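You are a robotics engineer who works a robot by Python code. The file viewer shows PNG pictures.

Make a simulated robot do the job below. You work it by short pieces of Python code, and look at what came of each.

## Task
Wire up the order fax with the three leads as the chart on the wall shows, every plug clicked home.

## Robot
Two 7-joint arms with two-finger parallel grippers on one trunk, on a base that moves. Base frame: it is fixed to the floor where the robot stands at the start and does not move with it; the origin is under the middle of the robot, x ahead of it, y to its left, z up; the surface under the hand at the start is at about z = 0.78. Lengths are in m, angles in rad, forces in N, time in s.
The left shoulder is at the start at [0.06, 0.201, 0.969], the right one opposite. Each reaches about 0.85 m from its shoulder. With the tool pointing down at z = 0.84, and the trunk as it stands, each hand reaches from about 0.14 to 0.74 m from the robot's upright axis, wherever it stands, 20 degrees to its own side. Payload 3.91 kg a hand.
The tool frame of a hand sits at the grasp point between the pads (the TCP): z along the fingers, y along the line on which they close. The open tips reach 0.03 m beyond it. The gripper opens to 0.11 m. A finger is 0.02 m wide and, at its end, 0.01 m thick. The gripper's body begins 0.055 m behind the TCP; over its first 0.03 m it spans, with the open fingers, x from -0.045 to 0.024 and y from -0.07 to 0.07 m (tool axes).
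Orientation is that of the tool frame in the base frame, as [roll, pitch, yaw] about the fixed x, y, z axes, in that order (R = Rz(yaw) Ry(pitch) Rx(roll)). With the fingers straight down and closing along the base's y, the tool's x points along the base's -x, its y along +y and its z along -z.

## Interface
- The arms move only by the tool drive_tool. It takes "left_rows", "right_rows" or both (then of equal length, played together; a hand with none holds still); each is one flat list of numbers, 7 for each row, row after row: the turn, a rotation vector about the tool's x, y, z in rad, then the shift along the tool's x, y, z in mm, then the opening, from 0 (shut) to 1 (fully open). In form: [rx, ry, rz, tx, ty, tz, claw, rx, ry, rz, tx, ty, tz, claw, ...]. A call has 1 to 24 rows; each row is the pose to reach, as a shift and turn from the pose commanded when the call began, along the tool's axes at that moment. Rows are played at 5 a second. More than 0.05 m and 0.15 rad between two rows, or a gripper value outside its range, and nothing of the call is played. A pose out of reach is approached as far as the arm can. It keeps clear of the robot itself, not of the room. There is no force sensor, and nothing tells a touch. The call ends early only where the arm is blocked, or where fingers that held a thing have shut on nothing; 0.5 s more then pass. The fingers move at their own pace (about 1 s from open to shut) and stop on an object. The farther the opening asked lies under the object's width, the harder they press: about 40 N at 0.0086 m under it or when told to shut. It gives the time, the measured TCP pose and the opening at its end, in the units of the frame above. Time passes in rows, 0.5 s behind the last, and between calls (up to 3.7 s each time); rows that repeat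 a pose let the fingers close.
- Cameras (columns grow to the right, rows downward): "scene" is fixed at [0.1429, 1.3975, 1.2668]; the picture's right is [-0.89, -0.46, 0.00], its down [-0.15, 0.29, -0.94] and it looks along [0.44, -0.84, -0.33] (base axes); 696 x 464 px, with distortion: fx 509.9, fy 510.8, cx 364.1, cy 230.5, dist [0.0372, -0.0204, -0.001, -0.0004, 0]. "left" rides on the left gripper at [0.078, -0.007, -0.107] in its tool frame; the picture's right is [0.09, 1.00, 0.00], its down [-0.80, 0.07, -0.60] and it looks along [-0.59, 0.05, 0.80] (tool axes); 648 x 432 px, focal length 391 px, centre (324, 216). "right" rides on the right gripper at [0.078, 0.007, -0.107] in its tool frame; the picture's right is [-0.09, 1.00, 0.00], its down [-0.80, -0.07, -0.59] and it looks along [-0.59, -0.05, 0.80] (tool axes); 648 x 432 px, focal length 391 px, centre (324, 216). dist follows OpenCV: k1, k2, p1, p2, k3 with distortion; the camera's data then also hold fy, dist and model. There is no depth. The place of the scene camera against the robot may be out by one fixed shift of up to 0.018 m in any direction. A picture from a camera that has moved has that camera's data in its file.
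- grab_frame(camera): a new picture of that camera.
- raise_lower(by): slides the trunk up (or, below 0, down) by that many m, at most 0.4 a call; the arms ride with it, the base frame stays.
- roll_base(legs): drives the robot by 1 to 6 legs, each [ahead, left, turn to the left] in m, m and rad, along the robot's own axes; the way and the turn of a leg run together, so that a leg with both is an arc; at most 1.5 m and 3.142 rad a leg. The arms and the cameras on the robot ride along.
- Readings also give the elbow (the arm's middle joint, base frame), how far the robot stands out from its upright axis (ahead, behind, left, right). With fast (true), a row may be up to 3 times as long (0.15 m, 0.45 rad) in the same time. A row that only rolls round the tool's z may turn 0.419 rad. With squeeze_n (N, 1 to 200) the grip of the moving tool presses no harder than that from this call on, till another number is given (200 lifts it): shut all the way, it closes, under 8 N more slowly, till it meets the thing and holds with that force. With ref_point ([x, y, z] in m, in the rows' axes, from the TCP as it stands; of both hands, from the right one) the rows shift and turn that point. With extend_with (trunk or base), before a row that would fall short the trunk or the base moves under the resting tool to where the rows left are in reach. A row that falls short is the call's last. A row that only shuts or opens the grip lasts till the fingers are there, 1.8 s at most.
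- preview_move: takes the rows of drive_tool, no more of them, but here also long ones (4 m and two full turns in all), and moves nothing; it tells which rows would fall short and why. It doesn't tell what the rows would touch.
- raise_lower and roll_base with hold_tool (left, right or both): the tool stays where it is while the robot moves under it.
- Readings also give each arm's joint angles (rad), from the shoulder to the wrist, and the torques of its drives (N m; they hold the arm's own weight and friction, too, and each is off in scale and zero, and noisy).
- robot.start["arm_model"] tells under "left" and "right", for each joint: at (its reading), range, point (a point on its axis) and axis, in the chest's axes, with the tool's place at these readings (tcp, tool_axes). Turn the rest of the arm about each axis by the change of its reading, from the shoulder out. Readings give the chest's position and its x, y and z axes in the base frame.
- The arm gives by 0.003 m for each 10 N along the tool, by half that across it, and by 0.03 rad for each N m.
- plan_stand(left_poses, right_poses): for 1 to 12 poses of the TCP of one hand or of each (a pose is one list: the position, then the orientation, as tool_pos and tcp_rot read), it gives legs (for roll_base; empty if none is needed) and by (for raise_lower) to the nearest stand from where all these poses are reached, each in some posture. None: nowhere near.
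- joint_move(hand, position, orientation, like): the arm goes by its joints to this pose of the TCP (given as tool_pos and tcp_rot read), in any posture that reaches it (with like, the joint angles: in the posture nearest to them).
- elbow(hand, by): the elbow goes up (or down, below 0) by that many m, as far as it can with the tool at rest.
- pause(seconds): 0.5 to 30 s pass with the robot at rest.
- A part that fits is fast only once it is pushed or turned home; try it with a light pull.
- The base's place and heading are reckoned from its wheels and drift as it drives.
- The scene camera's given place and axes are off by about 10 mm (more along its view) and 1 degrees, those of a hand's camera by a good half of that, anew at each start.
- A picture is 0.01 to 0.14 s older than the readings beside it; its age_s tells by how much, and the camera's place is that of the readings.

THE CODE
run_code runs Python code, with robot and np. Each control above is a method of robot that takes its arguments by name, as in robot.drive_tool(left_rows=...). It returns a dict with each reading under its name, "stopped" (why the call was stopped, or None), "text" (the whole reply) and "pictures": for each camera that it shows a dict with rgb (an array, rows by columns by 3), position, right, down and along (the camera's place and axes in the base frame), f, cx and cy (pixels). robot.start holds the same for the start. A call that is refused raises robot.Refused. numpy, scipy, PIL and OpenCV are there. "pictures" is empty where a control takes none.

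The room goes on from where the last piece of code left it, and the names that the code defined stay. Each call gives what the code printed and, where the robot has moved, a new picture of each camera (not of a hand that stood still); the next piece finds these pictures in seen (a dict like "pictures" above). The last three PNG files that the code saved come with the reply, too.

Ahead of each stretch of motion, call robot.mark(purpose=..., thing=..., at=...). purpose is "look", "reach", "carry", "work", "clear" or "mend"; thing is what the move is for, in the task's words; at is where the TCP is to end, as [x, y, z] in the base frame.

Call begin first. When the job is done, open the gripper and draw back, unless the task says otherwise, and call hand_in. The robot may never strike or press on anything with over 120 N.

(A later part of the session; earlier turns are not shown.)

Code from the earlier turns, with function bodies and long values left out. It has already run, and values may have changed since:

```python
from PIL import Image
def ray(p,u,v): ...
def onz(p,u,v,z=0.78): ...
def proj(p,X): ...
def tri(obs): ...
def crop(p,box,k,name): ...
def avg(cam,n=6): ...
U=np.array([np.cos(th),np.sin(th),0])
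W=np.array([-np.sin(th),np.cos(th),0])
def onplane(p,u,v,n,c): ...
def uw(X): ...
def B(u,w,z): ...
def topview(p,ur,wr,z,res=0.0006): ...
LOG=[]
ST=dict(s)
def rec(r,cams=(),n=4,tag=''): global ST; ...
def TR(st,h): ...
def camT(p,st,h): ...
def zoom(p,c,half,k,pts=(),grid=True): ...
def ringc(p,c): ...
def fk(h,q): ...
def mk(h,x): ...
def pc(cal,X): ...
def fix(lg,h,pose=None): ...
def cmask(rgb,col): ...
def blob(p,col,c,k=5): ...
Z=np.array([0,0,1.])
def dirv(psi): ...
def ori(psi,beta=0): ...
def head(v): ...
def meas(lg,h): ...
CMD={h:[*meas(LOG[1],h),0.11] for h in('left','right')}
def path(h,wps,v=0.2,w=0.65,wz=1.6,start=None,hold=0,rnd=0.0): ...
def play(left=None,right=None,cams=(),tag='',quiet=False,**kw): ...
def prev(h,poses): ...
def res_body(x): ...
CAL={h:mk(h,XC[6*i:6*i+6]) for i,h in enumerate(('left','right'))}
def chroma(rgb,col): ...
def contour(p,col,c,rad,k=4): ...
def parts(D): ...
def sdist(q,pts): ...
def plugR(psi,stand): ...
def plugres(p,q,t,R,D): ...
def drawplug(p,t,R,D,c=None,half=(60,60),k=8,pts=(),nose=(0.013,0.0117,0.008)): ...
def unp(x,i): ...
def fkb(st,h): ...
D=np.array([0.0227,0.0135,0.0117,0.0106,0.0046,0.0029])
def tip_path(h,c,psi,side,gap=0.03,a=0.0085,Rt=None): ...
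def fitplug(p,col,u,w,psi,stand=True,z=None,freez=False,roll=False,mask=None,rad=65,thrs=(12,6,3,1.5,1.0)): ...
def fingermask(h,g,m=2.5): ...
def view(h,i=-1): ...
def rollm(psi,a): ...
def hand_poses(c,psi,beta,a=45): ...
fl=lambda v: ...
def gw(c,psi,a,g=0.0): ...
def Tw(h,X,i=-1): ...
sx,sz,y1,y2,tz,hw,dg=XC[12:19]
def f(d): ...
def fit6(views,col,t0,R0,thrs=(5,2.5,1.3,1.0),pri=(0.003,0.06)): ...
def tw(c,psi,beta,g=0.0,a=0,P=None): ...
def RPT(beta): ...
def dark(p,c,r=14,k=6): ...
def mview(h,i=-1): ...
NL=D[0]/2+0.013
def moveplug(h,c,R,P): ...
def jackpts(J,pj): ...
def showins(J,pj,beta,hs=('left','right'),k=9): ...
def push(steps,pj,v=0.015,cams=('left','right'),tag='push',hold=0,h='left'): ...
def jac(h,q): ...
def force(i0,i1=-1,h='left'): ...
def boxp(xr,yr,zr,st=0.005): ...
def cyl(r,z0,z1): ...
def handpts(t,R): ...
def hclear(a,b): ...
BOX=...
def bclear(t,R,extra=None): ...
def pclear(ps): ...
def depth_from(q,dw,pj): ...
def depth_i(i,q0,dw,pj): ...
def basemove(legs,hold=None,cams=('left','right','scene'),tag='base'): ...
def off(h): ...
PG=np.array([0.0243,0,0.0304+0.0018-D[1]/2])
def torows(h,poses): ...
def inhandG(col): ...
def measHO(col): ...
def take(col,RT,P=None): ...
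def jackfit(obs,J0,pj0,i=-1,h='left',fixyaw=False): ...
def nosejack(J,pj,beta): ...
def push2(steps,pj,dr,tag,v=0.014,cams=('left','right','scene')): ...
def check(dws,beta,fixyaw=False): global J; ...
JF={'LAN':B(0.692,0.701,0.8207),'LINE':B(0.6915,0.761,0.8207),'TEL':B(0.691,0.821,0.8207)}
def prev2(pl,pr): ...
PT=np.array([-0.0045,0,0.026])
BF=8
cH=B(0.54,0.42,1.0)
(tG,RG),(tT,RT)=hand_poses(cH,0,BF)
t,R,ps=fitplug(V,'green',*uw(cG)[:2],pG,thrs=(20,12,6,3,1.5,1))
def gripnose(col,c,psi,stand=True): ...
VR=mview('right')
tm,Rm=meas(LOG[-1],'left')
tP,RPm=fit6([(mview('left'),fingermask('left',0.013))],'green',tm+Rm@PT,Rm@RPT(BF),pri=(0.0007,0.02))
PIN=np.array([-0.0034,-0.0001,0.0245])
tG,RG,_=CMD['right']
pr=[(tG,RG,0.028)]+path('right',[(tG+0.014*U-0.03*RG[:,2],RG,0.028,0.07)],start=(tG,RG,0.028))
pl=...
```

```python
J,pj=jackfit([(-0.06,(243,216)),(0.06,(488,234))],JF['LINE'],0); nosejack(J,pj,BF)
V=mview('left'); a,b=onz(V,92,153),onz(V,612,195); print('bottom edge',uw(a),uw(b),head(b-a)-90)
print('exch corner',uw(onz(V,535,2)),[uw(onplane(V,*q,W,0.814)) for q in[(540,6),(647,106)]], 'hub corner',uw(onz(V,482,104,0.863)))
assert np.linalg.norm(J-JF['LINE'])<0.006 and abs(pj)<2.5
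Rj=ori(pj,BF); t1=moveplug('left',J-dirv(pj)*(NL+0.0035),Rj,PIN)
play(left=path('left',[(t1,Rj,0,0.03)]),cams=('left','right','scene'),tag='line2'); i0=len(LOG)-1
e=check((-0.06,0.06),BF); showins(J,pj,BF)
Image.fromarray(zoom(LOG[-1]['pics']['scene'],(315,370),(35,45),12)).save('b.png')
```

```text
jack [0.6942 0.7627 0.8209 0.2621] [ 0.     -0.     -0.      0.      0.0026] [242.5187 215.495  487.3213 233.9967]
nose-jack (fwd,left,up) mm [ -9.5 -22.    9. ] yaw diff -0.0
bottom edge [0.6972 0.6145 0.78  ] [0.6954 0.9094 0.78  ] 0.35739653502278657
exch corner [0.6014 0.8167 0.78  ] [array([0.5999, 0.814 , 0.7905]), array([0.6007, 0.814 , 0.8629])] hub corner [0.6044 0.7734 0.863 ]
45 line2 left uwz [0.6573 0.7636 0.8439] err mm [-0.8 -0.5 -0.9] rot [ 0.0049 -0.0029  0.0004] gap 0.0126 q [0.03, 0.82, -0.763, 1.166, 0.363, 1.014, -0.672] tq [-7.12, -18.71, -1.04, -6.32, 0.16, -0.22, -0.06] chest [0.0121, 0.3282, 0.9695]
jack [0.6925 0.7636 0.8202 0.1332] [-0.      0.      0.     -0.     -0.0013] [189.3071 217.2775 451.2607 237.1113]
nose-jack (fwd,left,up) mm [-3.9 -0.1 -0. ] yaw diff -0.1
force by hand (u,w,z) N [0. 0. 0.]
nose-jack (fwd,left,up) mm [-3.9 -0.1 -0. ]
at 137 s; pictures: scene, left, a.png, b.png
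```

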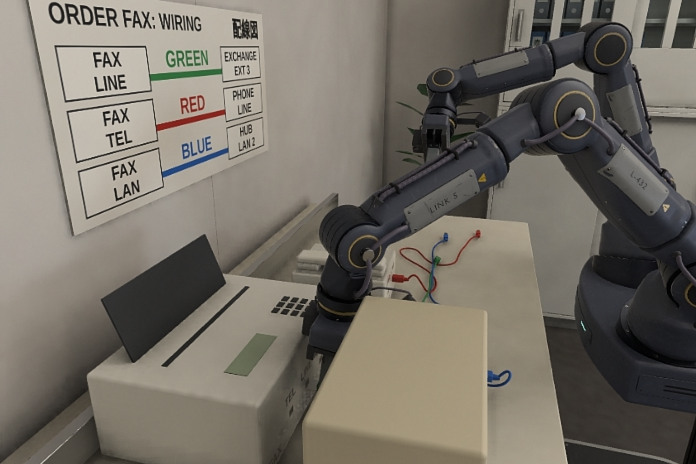

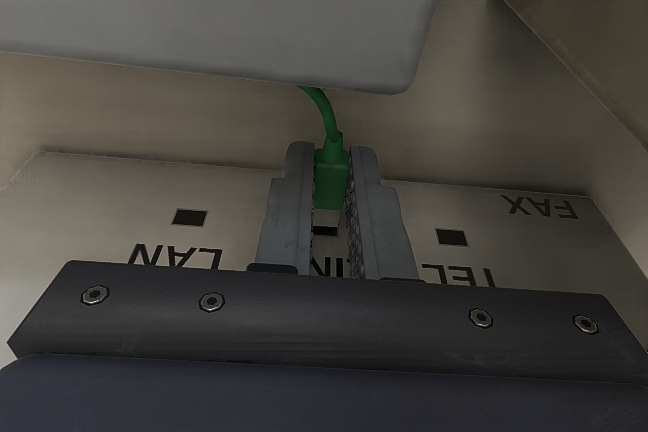

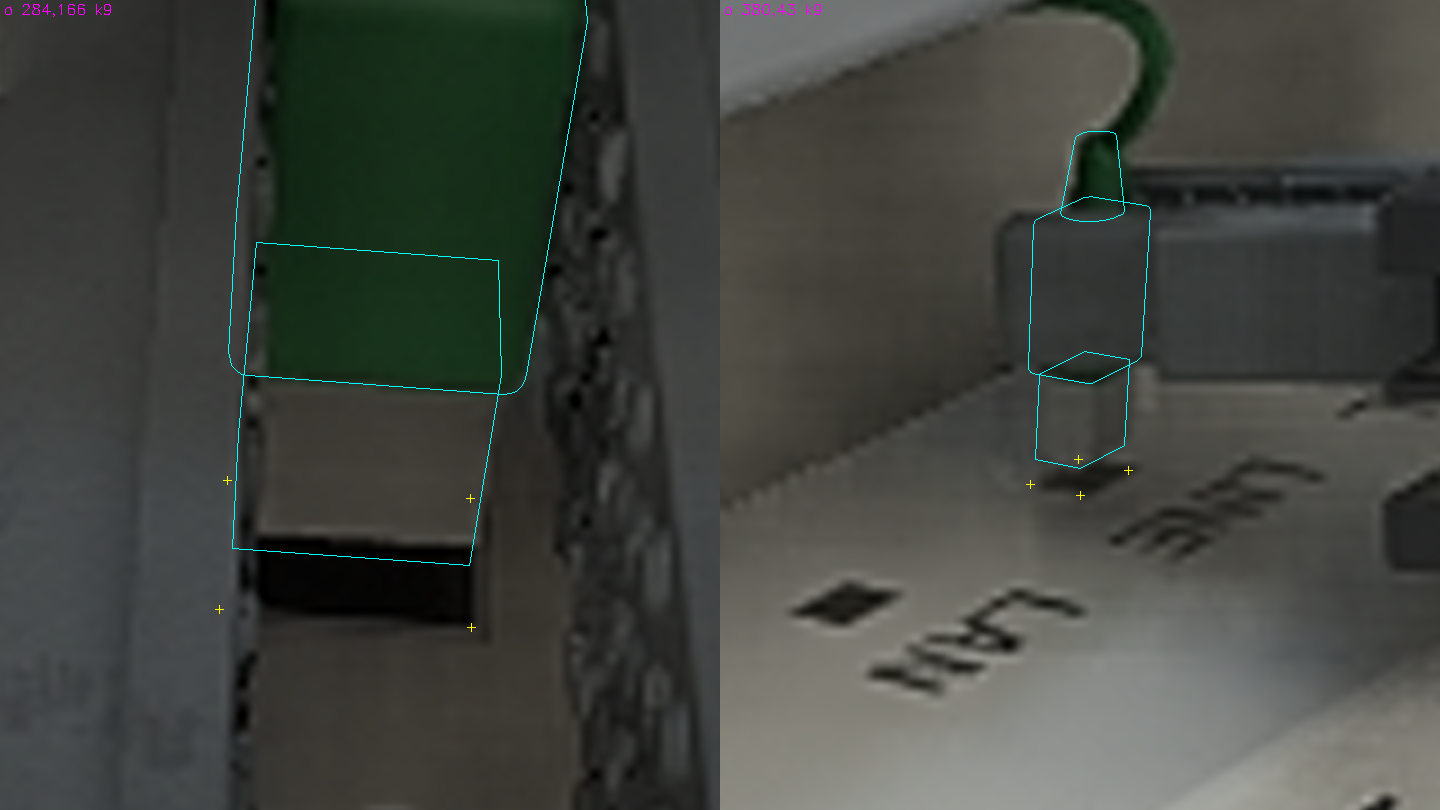

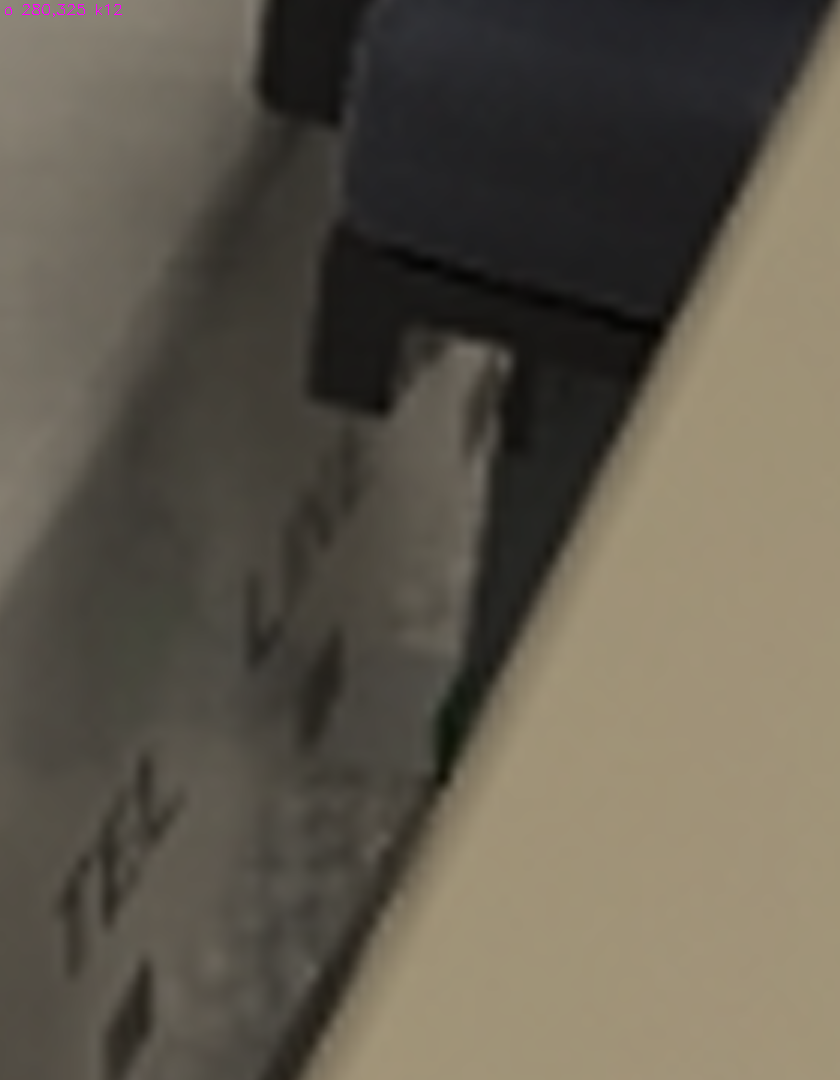

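```python
J0=J.copy()
robot.mark(purpose='work',thing='green plug into fax LINE',at=fl(CMD['left'][0]+0.0165*dirv(pj)))
push2([(20,0,0)],pj,None,'line3',v=0.02); e=check((-0.06,0.06),BF); showins(J,pj,BF); print('fax moved',1000*uw(J-J0))
```

```text
46 line3 left uwz [0.6745 0.7639 0.8453] err mm [-3.6 -0.3  0.5] rot [0.0063 0.0075 0.0006] gap 0.0126 q [0.052, 0.869, -0.752, 1.063, 0.363, 1.073, -0.641] tq [-9.75, -19.32, -0.45, -9.75, 1.09, -1.71, 0.03] chest [0.0112, 0.3278, 0.9695]
jack [0.6945 0.7637 0.8211 0.1027] [-0.      0.      0.     -0.     -0.0016] [183.854  191.7887 461.8077 214.0374]
nose-jack (fwd,left,up) mm [11.  -0.   0.2] yaw diff -0.1
force by hand (u,w,z) N [7.7 0.4 2. ]
nose-jack (fwd,left,up) mm [11.  -0.   0.2]
fax moved [1.9776 0.0734 0.8697]
at 139 s; pictures: scene, left, a.png
```

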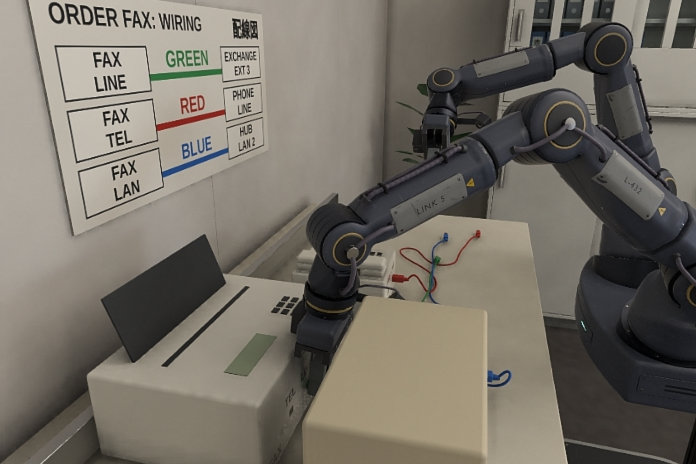

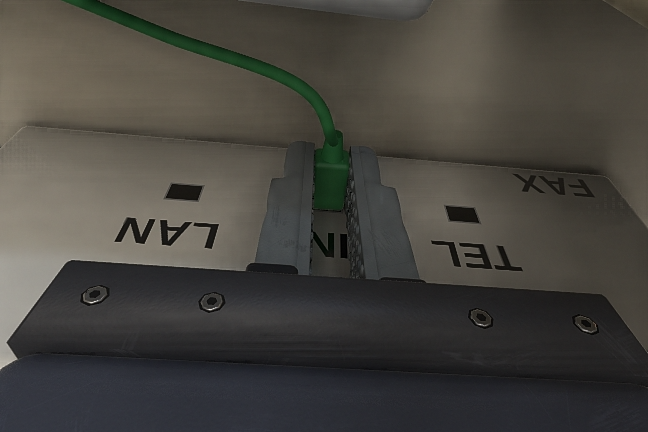

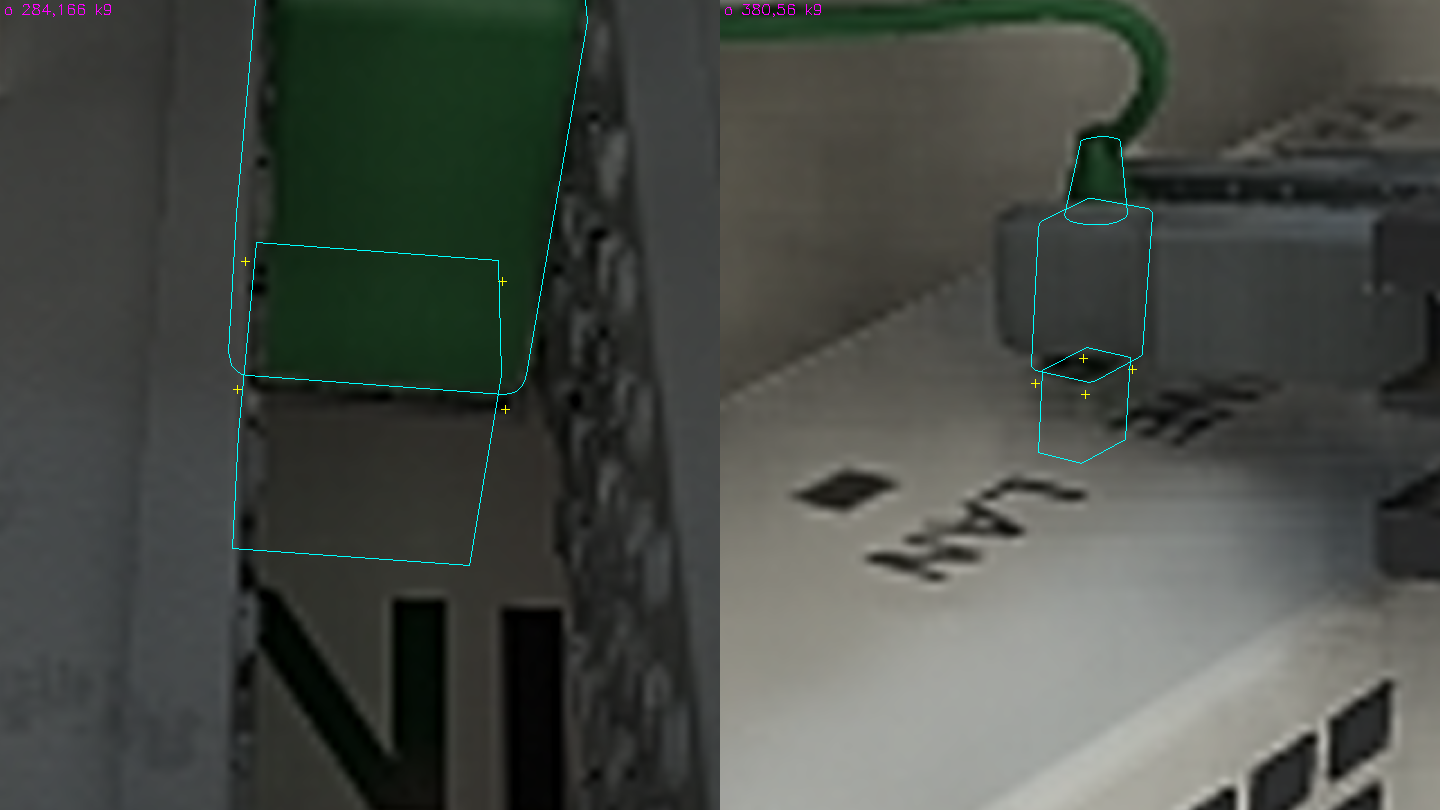

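```python
def faxpos(i=-1): return dark(LOG[i]['pics']['scene'],(291,411),9)
push2([(5.5,0,0)],pj,None,'line4',v=0.012); e=check((-0.06,0.06),BF); print(faxpos(45),faxpos())
if e[0]>11.7:
    robot.mark(purpose='work',thing='green plug in fax LINE (light pull)',at=fl(CMD['left'][0]-0.01*dirv(pj)))
    back=1000*off('left')@dirv(pj)+3.5
    push2([(-back,0,0)],pj,None,'line5',v=0.014); e=check((-0.06,0.06),BF); print(faxpos())
showins(J,pj,BF)
```

```text
47 line4 left uwz [0.6747 0.7634 0.8454] err mm [-8.9 -0.8  0.5] rot [ 0.0092  0.0185 -0.0007] gap 0.0128 q [0.061, 0.885, -0.749, 1.033, 0.361, 1.1, -0.632] tq [-13.6, -18.56, 0.54, -12.93, 2.27, -3.91, 0.05] chest [0.0096, 0.3268, 0.9684]
jack [0.6927 0.7631 0.8209 0.1942] [-0.      0.      0.     -0.     -0.0007] [183.1272 188.5003 463.0693 211.4406]
nose-jack (fwd,left,up) mm [12.7  0.1  0.1] yaw diff -0.0
force by hand (u,w,z) N [19.   1.3  0.5]
[290.7464 410.6569] [290.6317 410.715 ]
48 line5 left uwz [0.6745 0.7634 0.8444] err mm [ 3.2 -0.7 -0.5] rot [ 0.0009 -0.011  -0.0025] gap 0.0128 q [0.045, 0.853, -0.749, 1.094, 0.363, 1.038, -0.648] tq [-6.48, -19.3, -1.48, -4.01, -0.36, 0.88, -0.07] chest [0.0125, 0.33, 0.9682]
jack [0.6933 0.7634 0.8206 0.2317] [-0.      0.      0.     -0.     -0.0003] [182.8713 189.5713 462.7866 211.4358]
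nose-jack (fwd,left,up) mm [12.5  0.1  0.3] yaw diff 0.1
force by hand (u,w,z) N [-5.6 -1.   0.4]
[290.6266 410.6968]
nose-jack (fwd,left,up) mm [12.5  0.1  0.3]
at 142 s; pictures: scene, a.png
```

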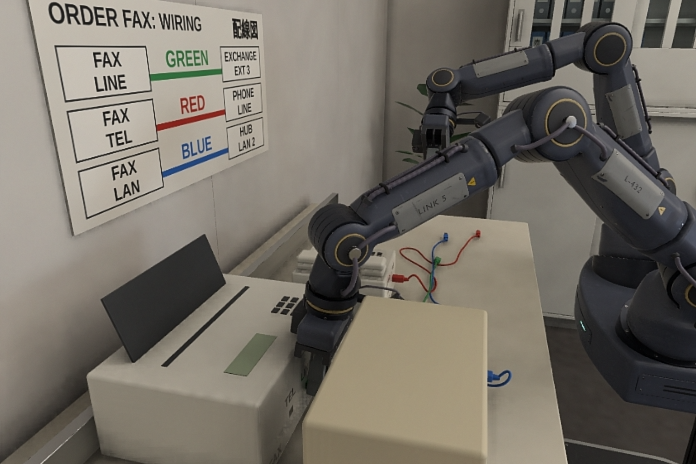

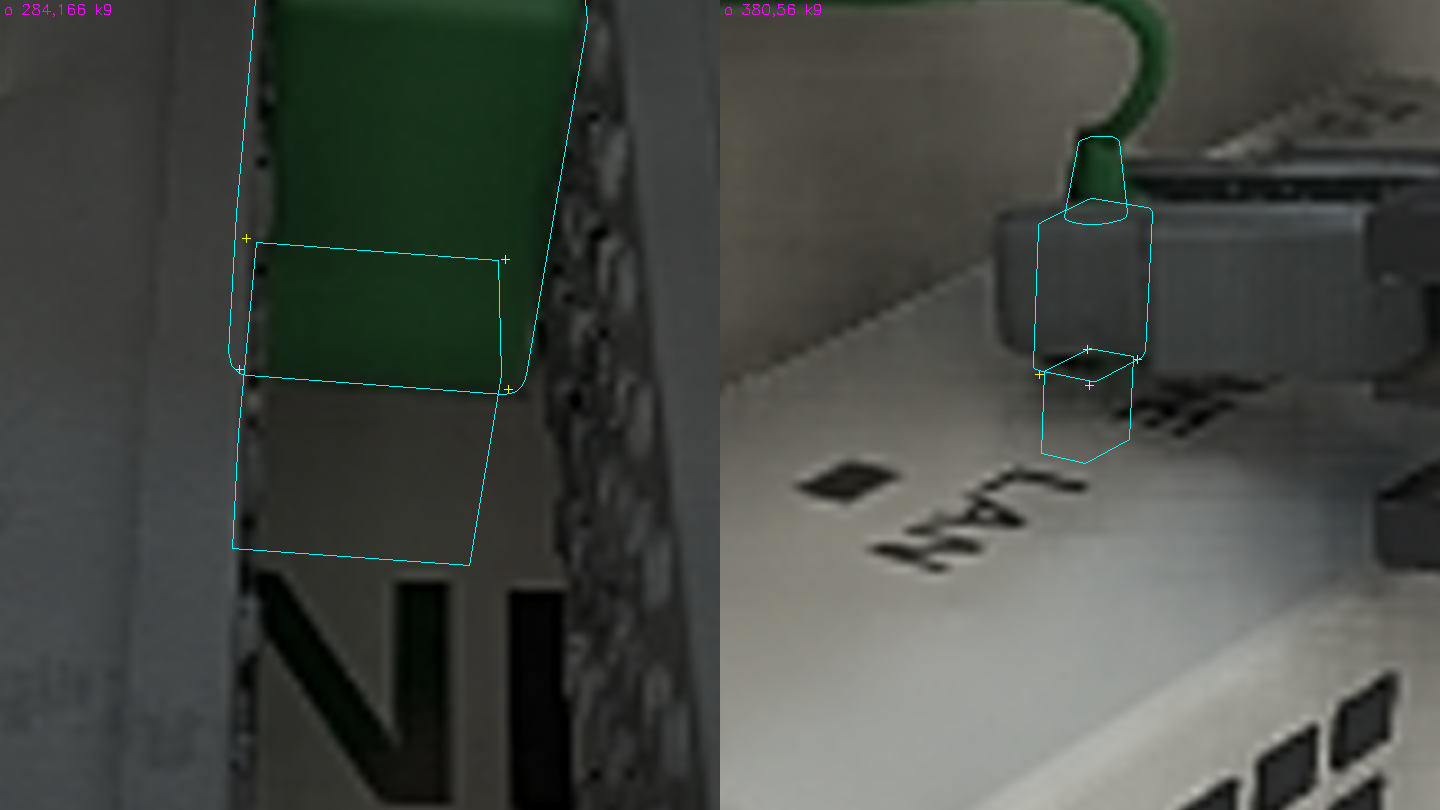

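```python
JF['LINE']=B(0.693,0.7634,0.8207); PJF=0.2
JF['LAN']=JF['LINE']-0.06*dirv(90+PJF); JF['TEL']=JF['LINE']+0.06*dirv(90+PJF)
BOX['exch']=((.462,.602),(.814,1.035),(.78,1.001)); BOX['fax']=((.6925,.915),(.612,.913),(.78,.900))
def scenepos(col,uv,i=-1):
    Sx=LOG[i]['pics']['scene']; X=onz(Sx,*blob(Sx,col,uv,4),0.787); return X
ref=B(0.5666,-0.0195,0.787)-scenepos('blue',(447,231),21); print(uw(ref))
cB=scenepos('blue',(445,235))+ref; print(uw(cB))
p,R,g=CMD['left']; p=p+0.003*U
cH=B(0.52,0.40,1.0); (tG,RG),(tT,RT)=hand_poses(cH,0,BF)
WAIT=(tT-0.17*RT[:,2]+0.03*W-0.06*Z,RT,0.034)
plA=[(p,R,0.0),(p,R,0.026)]+path('left',[(p+0.04*Z-0.006*U,R,0.026,0.07),(p+0.10*Z-0.02*U-0.06*W,R,0.03,0.12),WAIT],start=(p,R,0.026),v=0.14,w=0.55)
pB=-90; Rg=ori(pB); t1=cB-Rg@PG+0.04*Z-0.015*dirv(pB)
prA=path('right',[(B(0.575,0.08,0.92),ori(-75),0.026),(t1,Rg,0.026,0.13)],v=0.17,w=0.7)
assert prev2(plA[2:],prA)
robot.mark(purpose='clear',thing='green plug in fax LINE',at=fl(WAIT[0]))
play(left=plA[:2],tag='open',quiet=True)
robot.mark(purpose='reach',thing='blue lead plug',at=fl(cB-Rg@PG))
play(left=plA[2:],right=prA,cams=('left','right','scene'),tag='overB2')
def findplug(col,c,psi,stand=True):
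    V=mview('right'); c=onz(V,*blob(V,col,proj(V,c)[0],17),0.787)
    t,R,ps=fitplug(V,col,*uw(c)[:2],psi,stand=stand,thrs=(14,8,5,3,1.5,1),mask=fingermask('right',ST['right_finger_gap']))
    Image.fromarray(drawplug(V,t,R,D,k=6)).save('b.png'); return t,R,ps
t,R,ps=findplug('blue',cB,pB)
```

```text
[0.0395 0.0142 0.    ]
[0.4757 0.6337 0.787 ]
n 35 hands 0.001 L {'hub': 0.049, 'exch': 0.02, 'fax': 0.006} R {'hub': -0.013}
right hand would fall short: row 20, 21, 22, 23, 24 (row 20: the arm would meet the other arm; short by 0.008 m and 0.0 rad; the last pose is in reach with the trunk moved by 0.05 m; with extend_with the robot looks for a place from which the rows are in reach)
Traceback (most recent call last):
  File "code61", line 15, in <module>
    assert prev2(plA[2:],prA)
           ~~~~~^^^^^^^^^^^^^
AssertionError
at 142 s; pictures: scene
```

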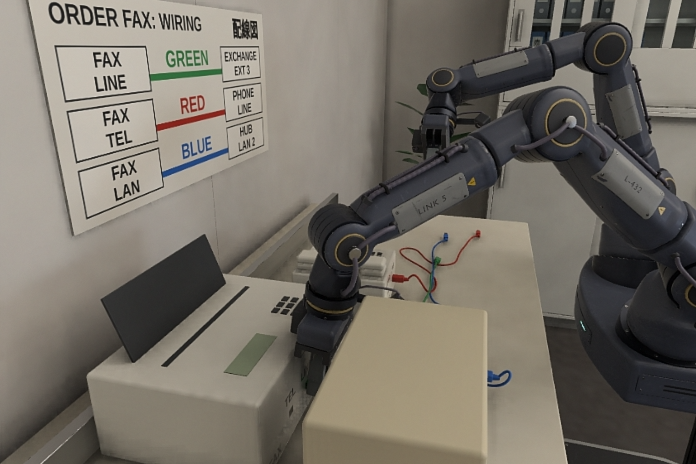

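```python
def scenepos(col,uv,i=-1,r=5):
    Sx=LOG[i]['pics']['scene']; ch=np.maximum(0,chroma(Sx['rgb'],col)[uv[1]-r:uv[1]+r+1,uv[0]-r:uv[0]+r+1]-10); yy,xx=np.mgrid[-r:r+1,-r:r+1]
    return onz(Sx,uv[0]+(ch*xx).sum()/ch.sum(),uv[1]+(ch*yy).sum()/ch.sum(),0.787)
ref=B(0.5666,-0.0195,0.787)-scenepos('blue',(447,231),21); cB=scenepos('blue',(445,235))+ref; print(uw(ref),uw(cB))
assert np.linalg.norm(cB-B(0.57,0,0.787))<0.05
t1=cB-Rg@PG+0.04*Z-0.015*dirv(pB)
prA=path('right',[(B(0.575,0.08,0.92),ori(-75),0.026),(t1,Rg,0.026,0.13)],v=0.17,w=0.7)
assert prev2(plA[2:],prA)
robot.mark(purpose='clear',thing='green plug in fax LINE',at=fl(WAIT[0]))
play(left=plA[:2],tag='open',quiet=True)
robot.mark(purpose='reach',thing='blue lead plug',at=fl(cB-Rg@PG))
play(left=plA[2:],right=prA,cams=('left','right','scene'),tag='overB2')
def findplug(col,c,psi,stand=True):
    V=mview('right'); c=onz(V,*blob(V,col,proj(V,c)[0],17),0.787)
    t,R,ps=fitplug(V,col,*uw(c)[:2],psi,stand=stand,thrs=(14,8,5,3,1.5,1),mask=fingermask('right',ST['right_finger_gap']))
    Image.fromarray(drawplug(V,t,R,D,k=6)).save('b.png'); return t,R,ps
t,R,ps=findplug('blue',cB,pB)
```

```text
[-0.0045  0.0272  0.    ] [0.5665 0.0277 0.787 ]
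n 18 hands 0.328 L {'hub': 0.049, 'exch': 0.02, 'fax': 0.006} R {}
every row is in reach
50 overB2 left uwz [0.4876 0.5661 1.0764] err mm [-0.6 -0.7 -0.4] rot [0.0049 0.0009 0.0027] gap 0.035 q [-0.398, 0.04, -0.738, 1.649, 0.49, 1.473, -0.351] tq [-2.96, -4.27, 1.01, -6.94, 0.93, 0.2, 0.03] chest [0.0109, 0.3294, 0.9682]
50 overB2 right uwz [0.5667 0.0176 0.8528] err mm [ 0.2 -0.9  0.5] rot [ 0.0002  0.0036 -0.0026] gap 0.0276 q [-0.641, 0.923, -1.264, 1.644, 0.642, 1.044, 0.859] tq [-5.59, -14.34, -2.16, -5.76, 0.02, 0.06, -0.02] chest [0.0109, 0.3294, 0.9682]
blue uwz [0.5663 0.0285 0.7869] psi -84.6 roll 0.0 rms 0.23 n 231
at 147 s; pictures: scene, right, left, b.png
```

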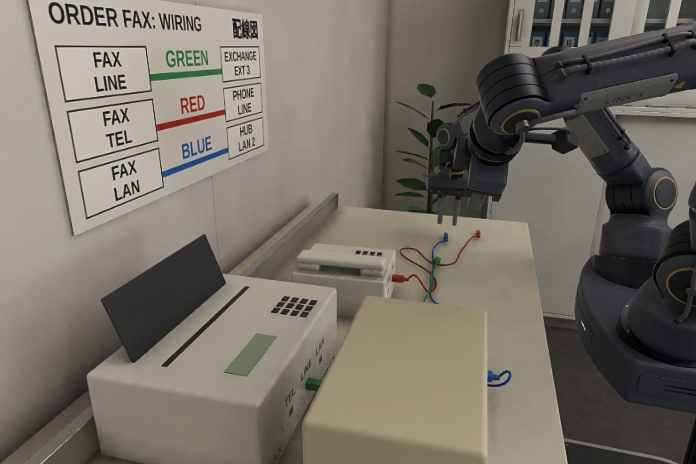

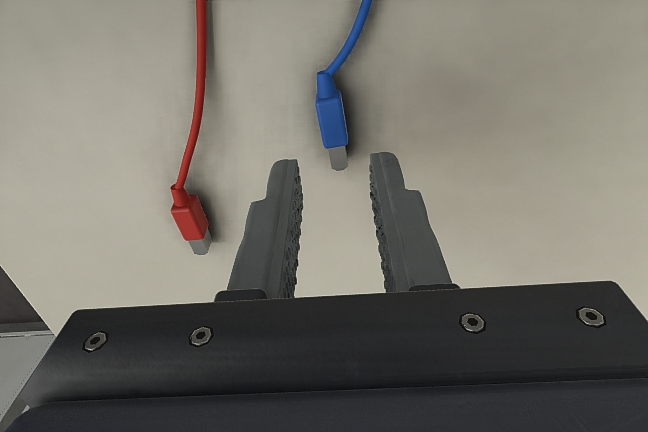

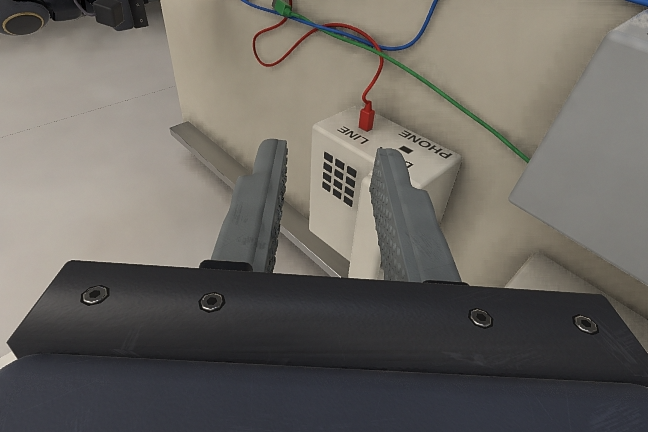

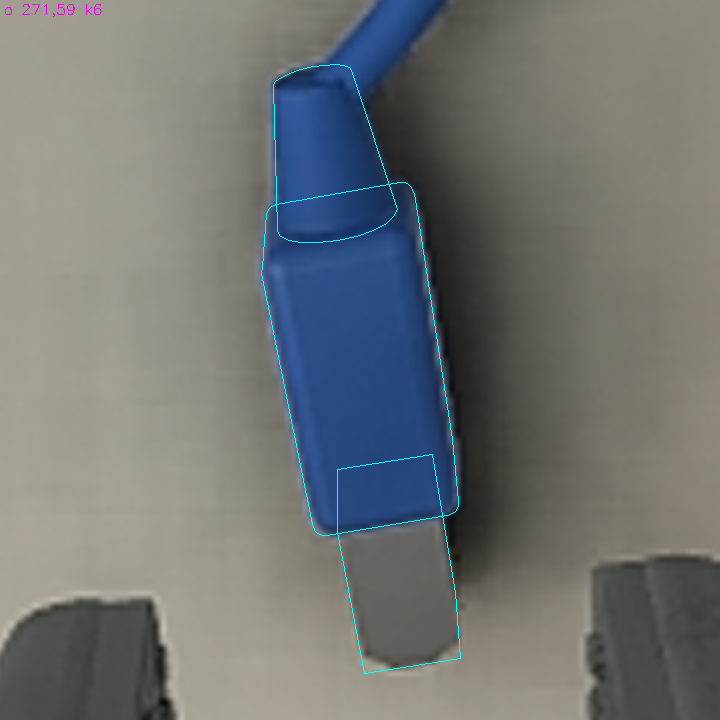

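```python
Image.fromarray(zoom(LOG[-1]['pics']['left'],(335,55),(100,55),7)).save('a.png')
Image.fromarray(zoom(LOG[-1]['pics']['scene'],(435,268),(55,42),11)).save('b.png')
cR1=fitplug(mview('right'),'red',*uw(onz(mview('right'),190,217,0.787))[:2],-90,thrs=(14,8,5,3,1.5,1))
```

```text
red uwz [ 0.4833 -0.0221  0.7869] psi -85.8 roll 0.0 rms 0.28 n 173
at 147 s; pictures: a.png, b.png
```

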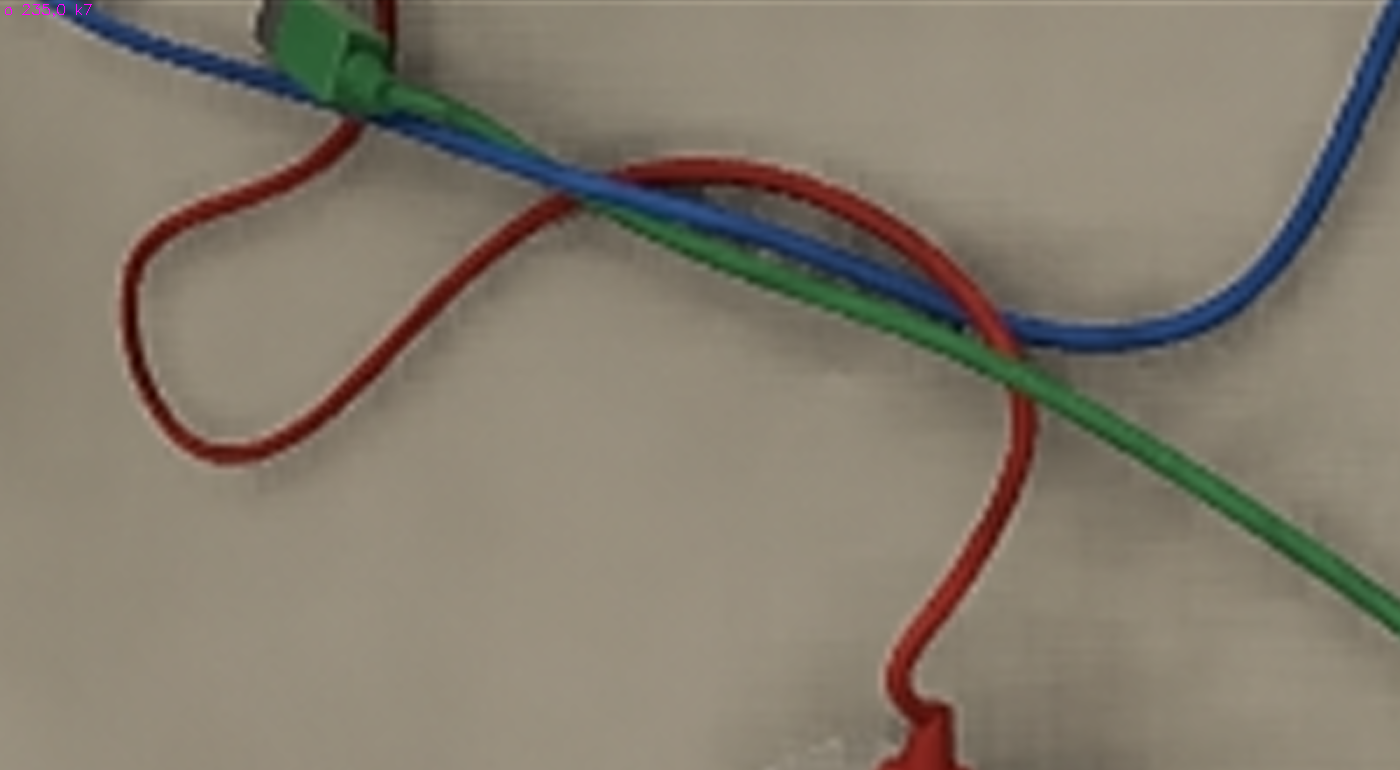

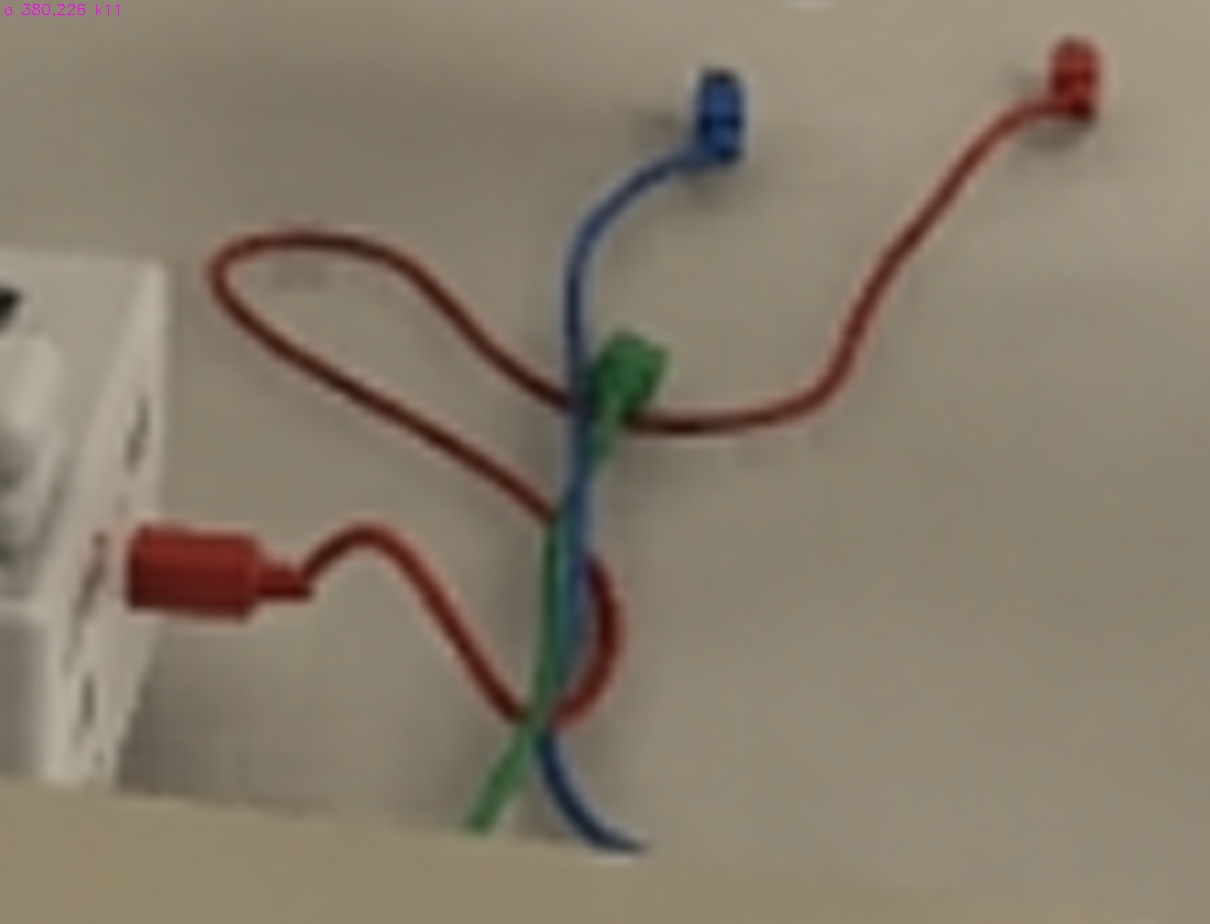

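```python
gripnose('blue',t,ps)
pr=path('right',[gw(B(0.565,0.04,0.825),ps+2,0),gw(B(0.545,0.14,0.95),-60,8),gw(B(0.53,0.29,1.0),-28,27),gw(cH,0,45)],w=0.7)
pl=path('left',[(tT-0.10*RT[:,2],RT,0.034),(tT-0.04*RT[:,2]-0.002*U,RT,0.034,0.07)],v=0.1); pl=[tuple(CMD['left'])]*max(0,len(pr)+3-len(pl))+pl
assert prev2(pl,pr)
robot.mark(purpose='carry',thing='blue lead plug (pass to left hand)',at=fl(tG))
play(left=pl,right=pr,cams=('left','right','scene'),tag='preHO')
tP,RPm=measHO('blue')
Image.fromarray(zoom(LOG[-1]['pics']['scene'],(450,240),(100,85),6)).save('b.png')
def showtips():
    VR=mview('right'); tm,Rm=meas(LOG[-1],'left')
    Image.fromarray(zoom(VR,(385,100),(100,100),5,proj(VR,[tm+Rm@[a*hw,b*(ST['left_finger_gap']/2+dg),tz] for b in(-1,1) for a in (1,-1)]))).save('c.png')
showtips()
```

```text
51 grip right uwz [0.5675 0.0051 0.8126] err mm [-0.9  0.4  0.7] rot [ 0.0047  0.0023 -0.0025] gap 0.0069 q [-0.538, 0.956, -1.171, 1.649, 0.661, 0.955, 0.731] tq [-5.77, -15.35, -2.33, -5.52, 0.02, 0.11, 0.0] chest [0.0096, 0.329, 0.9687]
fit6 d(plug axes) mm [ 0.45 -1.04 -0.  ] rot deg [-0.4 -0.2 -2. ] rms 0.22 [297]
[0.0239 0.     0.0263]
n 19 hands 0.044 L {} R {'desk': 0.041}
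every row is in reach
52 preHO left uwz [0.505  0.4441 1.0452] err mm [ 0.6 -1.7 -0.6] rot [0.0018 0.0024 0.0023] gap 0.035 q [-0.541, 0.103, -0.572, 1.822, 0.545, 1.138, -0.192] tq [-3.88, -5.3, 1.02, -6.55, 0.88, -0.06, 0.03] chest [0.0094, 0.3291, 0.9687]
52 preHO right uwz [0.5459 0.384  1.0193] err mm [1.6 1.9 1.4] rot [-0.0006 -0.0014  0.0031] gap 0.0069 q [-0.916, 0.625, -0.7, 1.553, 0.916, 1.129, -0.105] tq [-4.77, -13.71, 0.41, -7.98, 0.61, 0.26, 0.06] chest [0.0094, 0.3291, 0.9687]
fit6 d(plug axes) mm [ 0.68 -1.88 -0.11] rot deg [-0.7 -0.2  0.1] rms 0.28 [301]
fit6 d(plug axes) mm [2.15 1.89 4.18] rot deg [ 1.8  0.  -0.3] rms 0.64 [212]
corr [-0.4  2.2  0.5]
at 154 s; pictures: scene, right, left, a.png, b.png, c.png
```

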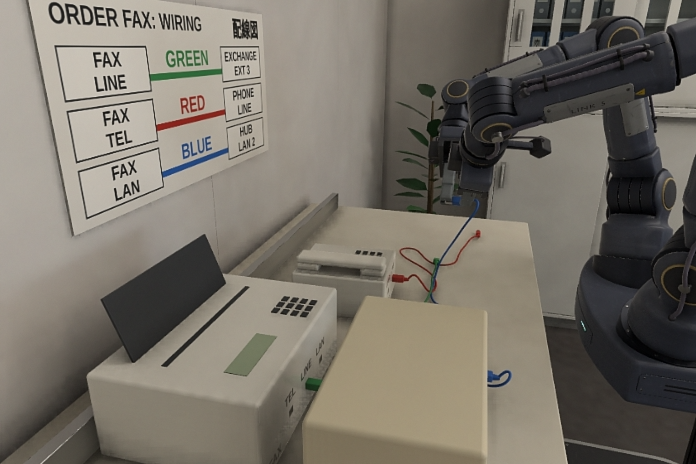

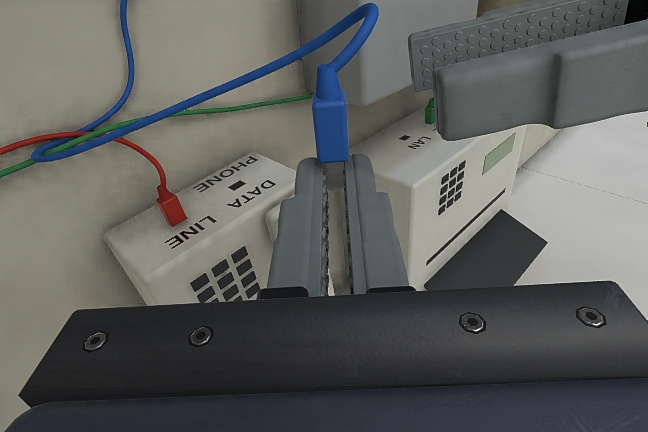

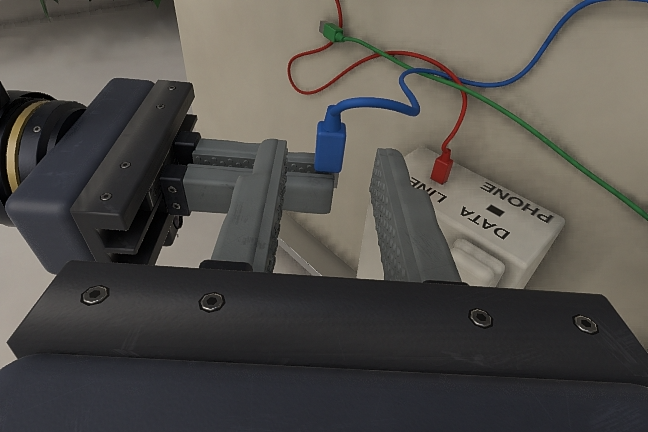

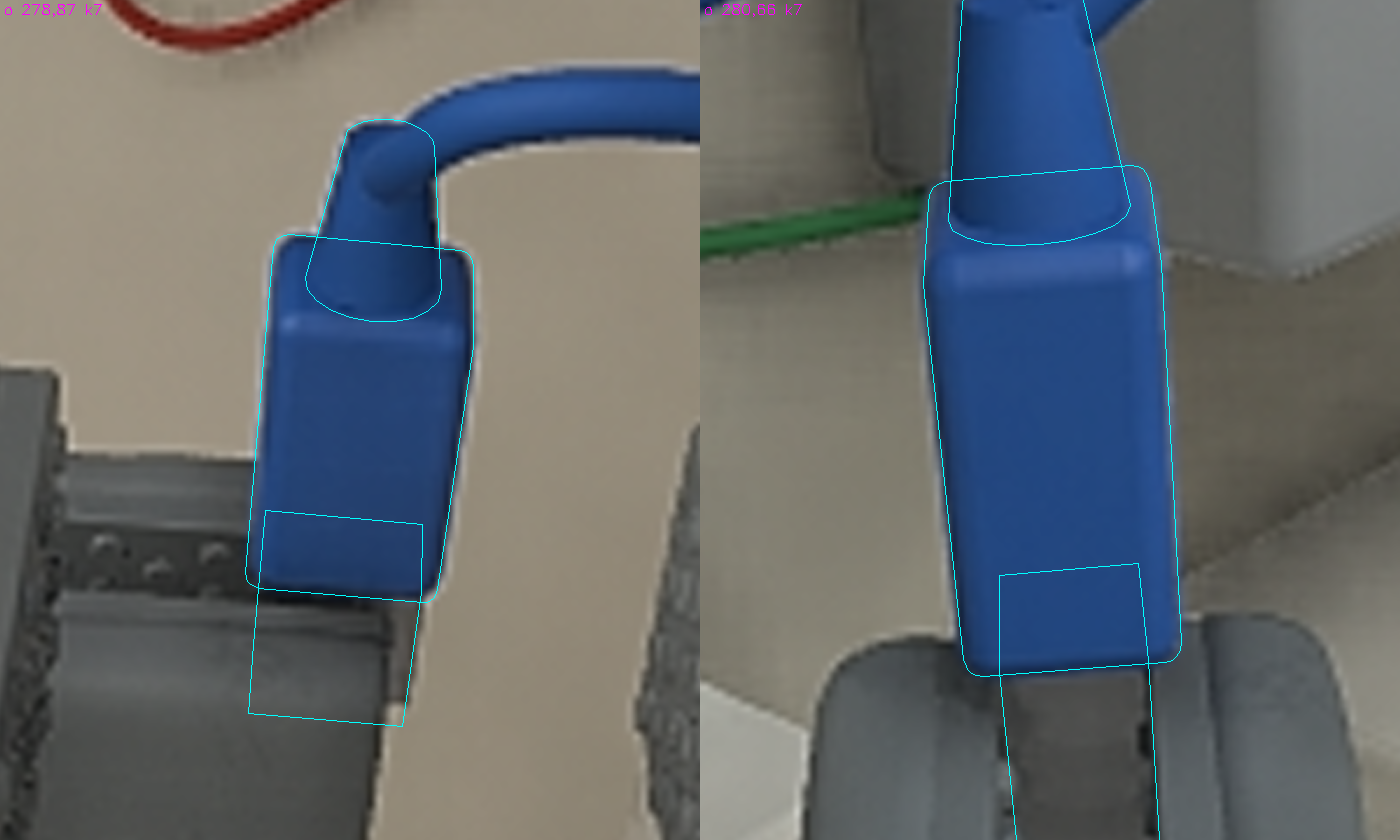

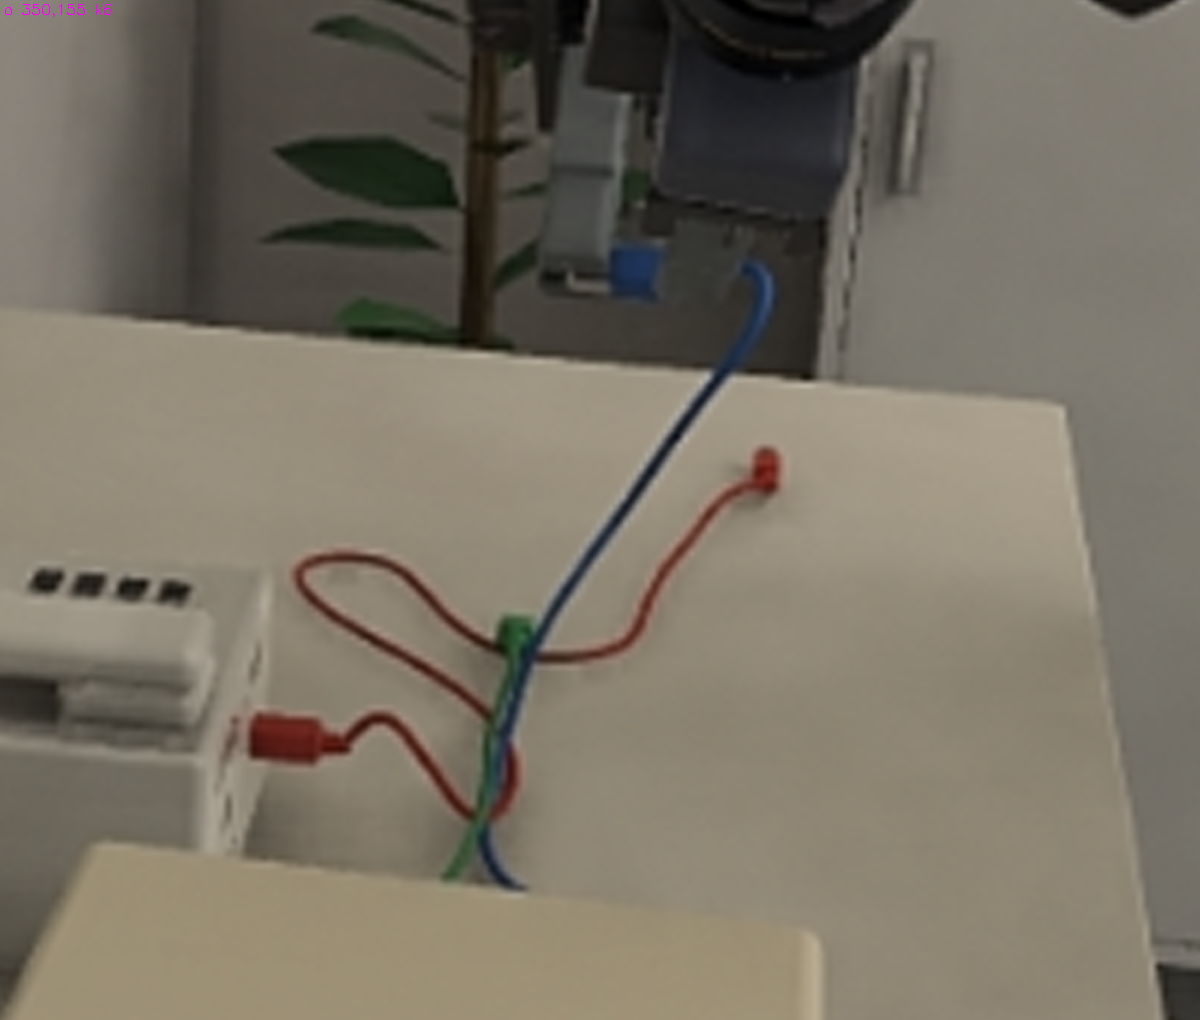

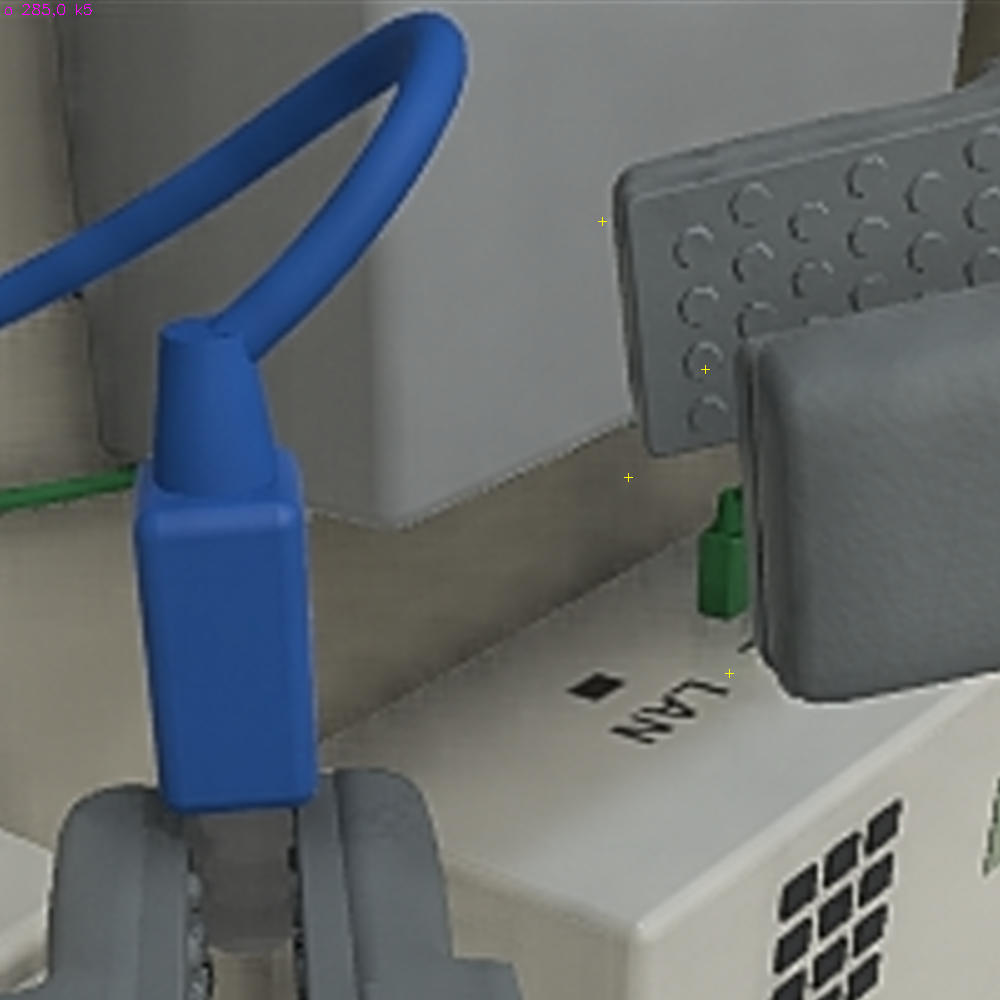

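```python
rayT=(CAL['left'][0]-PT)/np.linalg.norm(CAL['left'][0]-PT)
take('blue',RT,P=PT+0.0025*rayT)
def afterHO(col,beta):
    VR=mview('right'); tm,Rm=meas(LOG[-1],'left')
    tP,RPm=fit6([(mview('left'),fingermask('left',0.013))],col,tm+Rm@PT,Rm@RPT(beta),pri=(0.0007,0.02)); P=Rm.T@(tP-tm); print(P)
    Image.fromarray(np.hstack([drawplug(mview('left'),tP,RPm,D,half=(50,70),k=7),drawplug(VR,tP,RPm,D,half=(50,70),k=7,pts=proj(VR,[tm+Rm@[a*hw,b*(ST['left_finger_gap']/2+dg),tz] for b in(-1,1) for a in (1,-1)]))])).save('a.png'); return P
Pf=afterHO('blue',BF)
Image.fromarray(np.hstack([zoom(LOG[i]['pics']['right'],(326,130),(50,70),7) for i in(43,-1)])).save('b.png')
```

```text
fit6 d(plug axes) mm [ 0.68 -1.88 -0.11] rot deg [-0.7 -0.2  0.1] rms 0.28 [301]
fit6 d(plug axes) mm [2.15 1.89 4.18] rot deg [ 1.8  0.  -0.3] rms 0.64 [212]
corr [-0.4  2.2  0.5]
53 HO left uwz [0.514  0.4191 1.0175] err mm [-0.8 -0.6 -0.8] rot [ 0.0029 -0.0026  0.0056] gap 0.0127 q [-0.536, 0.18, -0.546, 1.862, 0.618, 1.04, -0.253] tq [-4.35, -6.56, 0.94, -6.56, 0.81, 0.13, -0.02] chest [0.0095, 0.3291, 0.9687]
fit6 d(plug axes) mm [ 0.28  0.06 -0.04] rot deg [-0.6  0.5  0.3] rms 0.25 [81]
[-0.0048  0.0001  0.0261]
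at 156 s; pictures: scene, left, a.png, b.png
```

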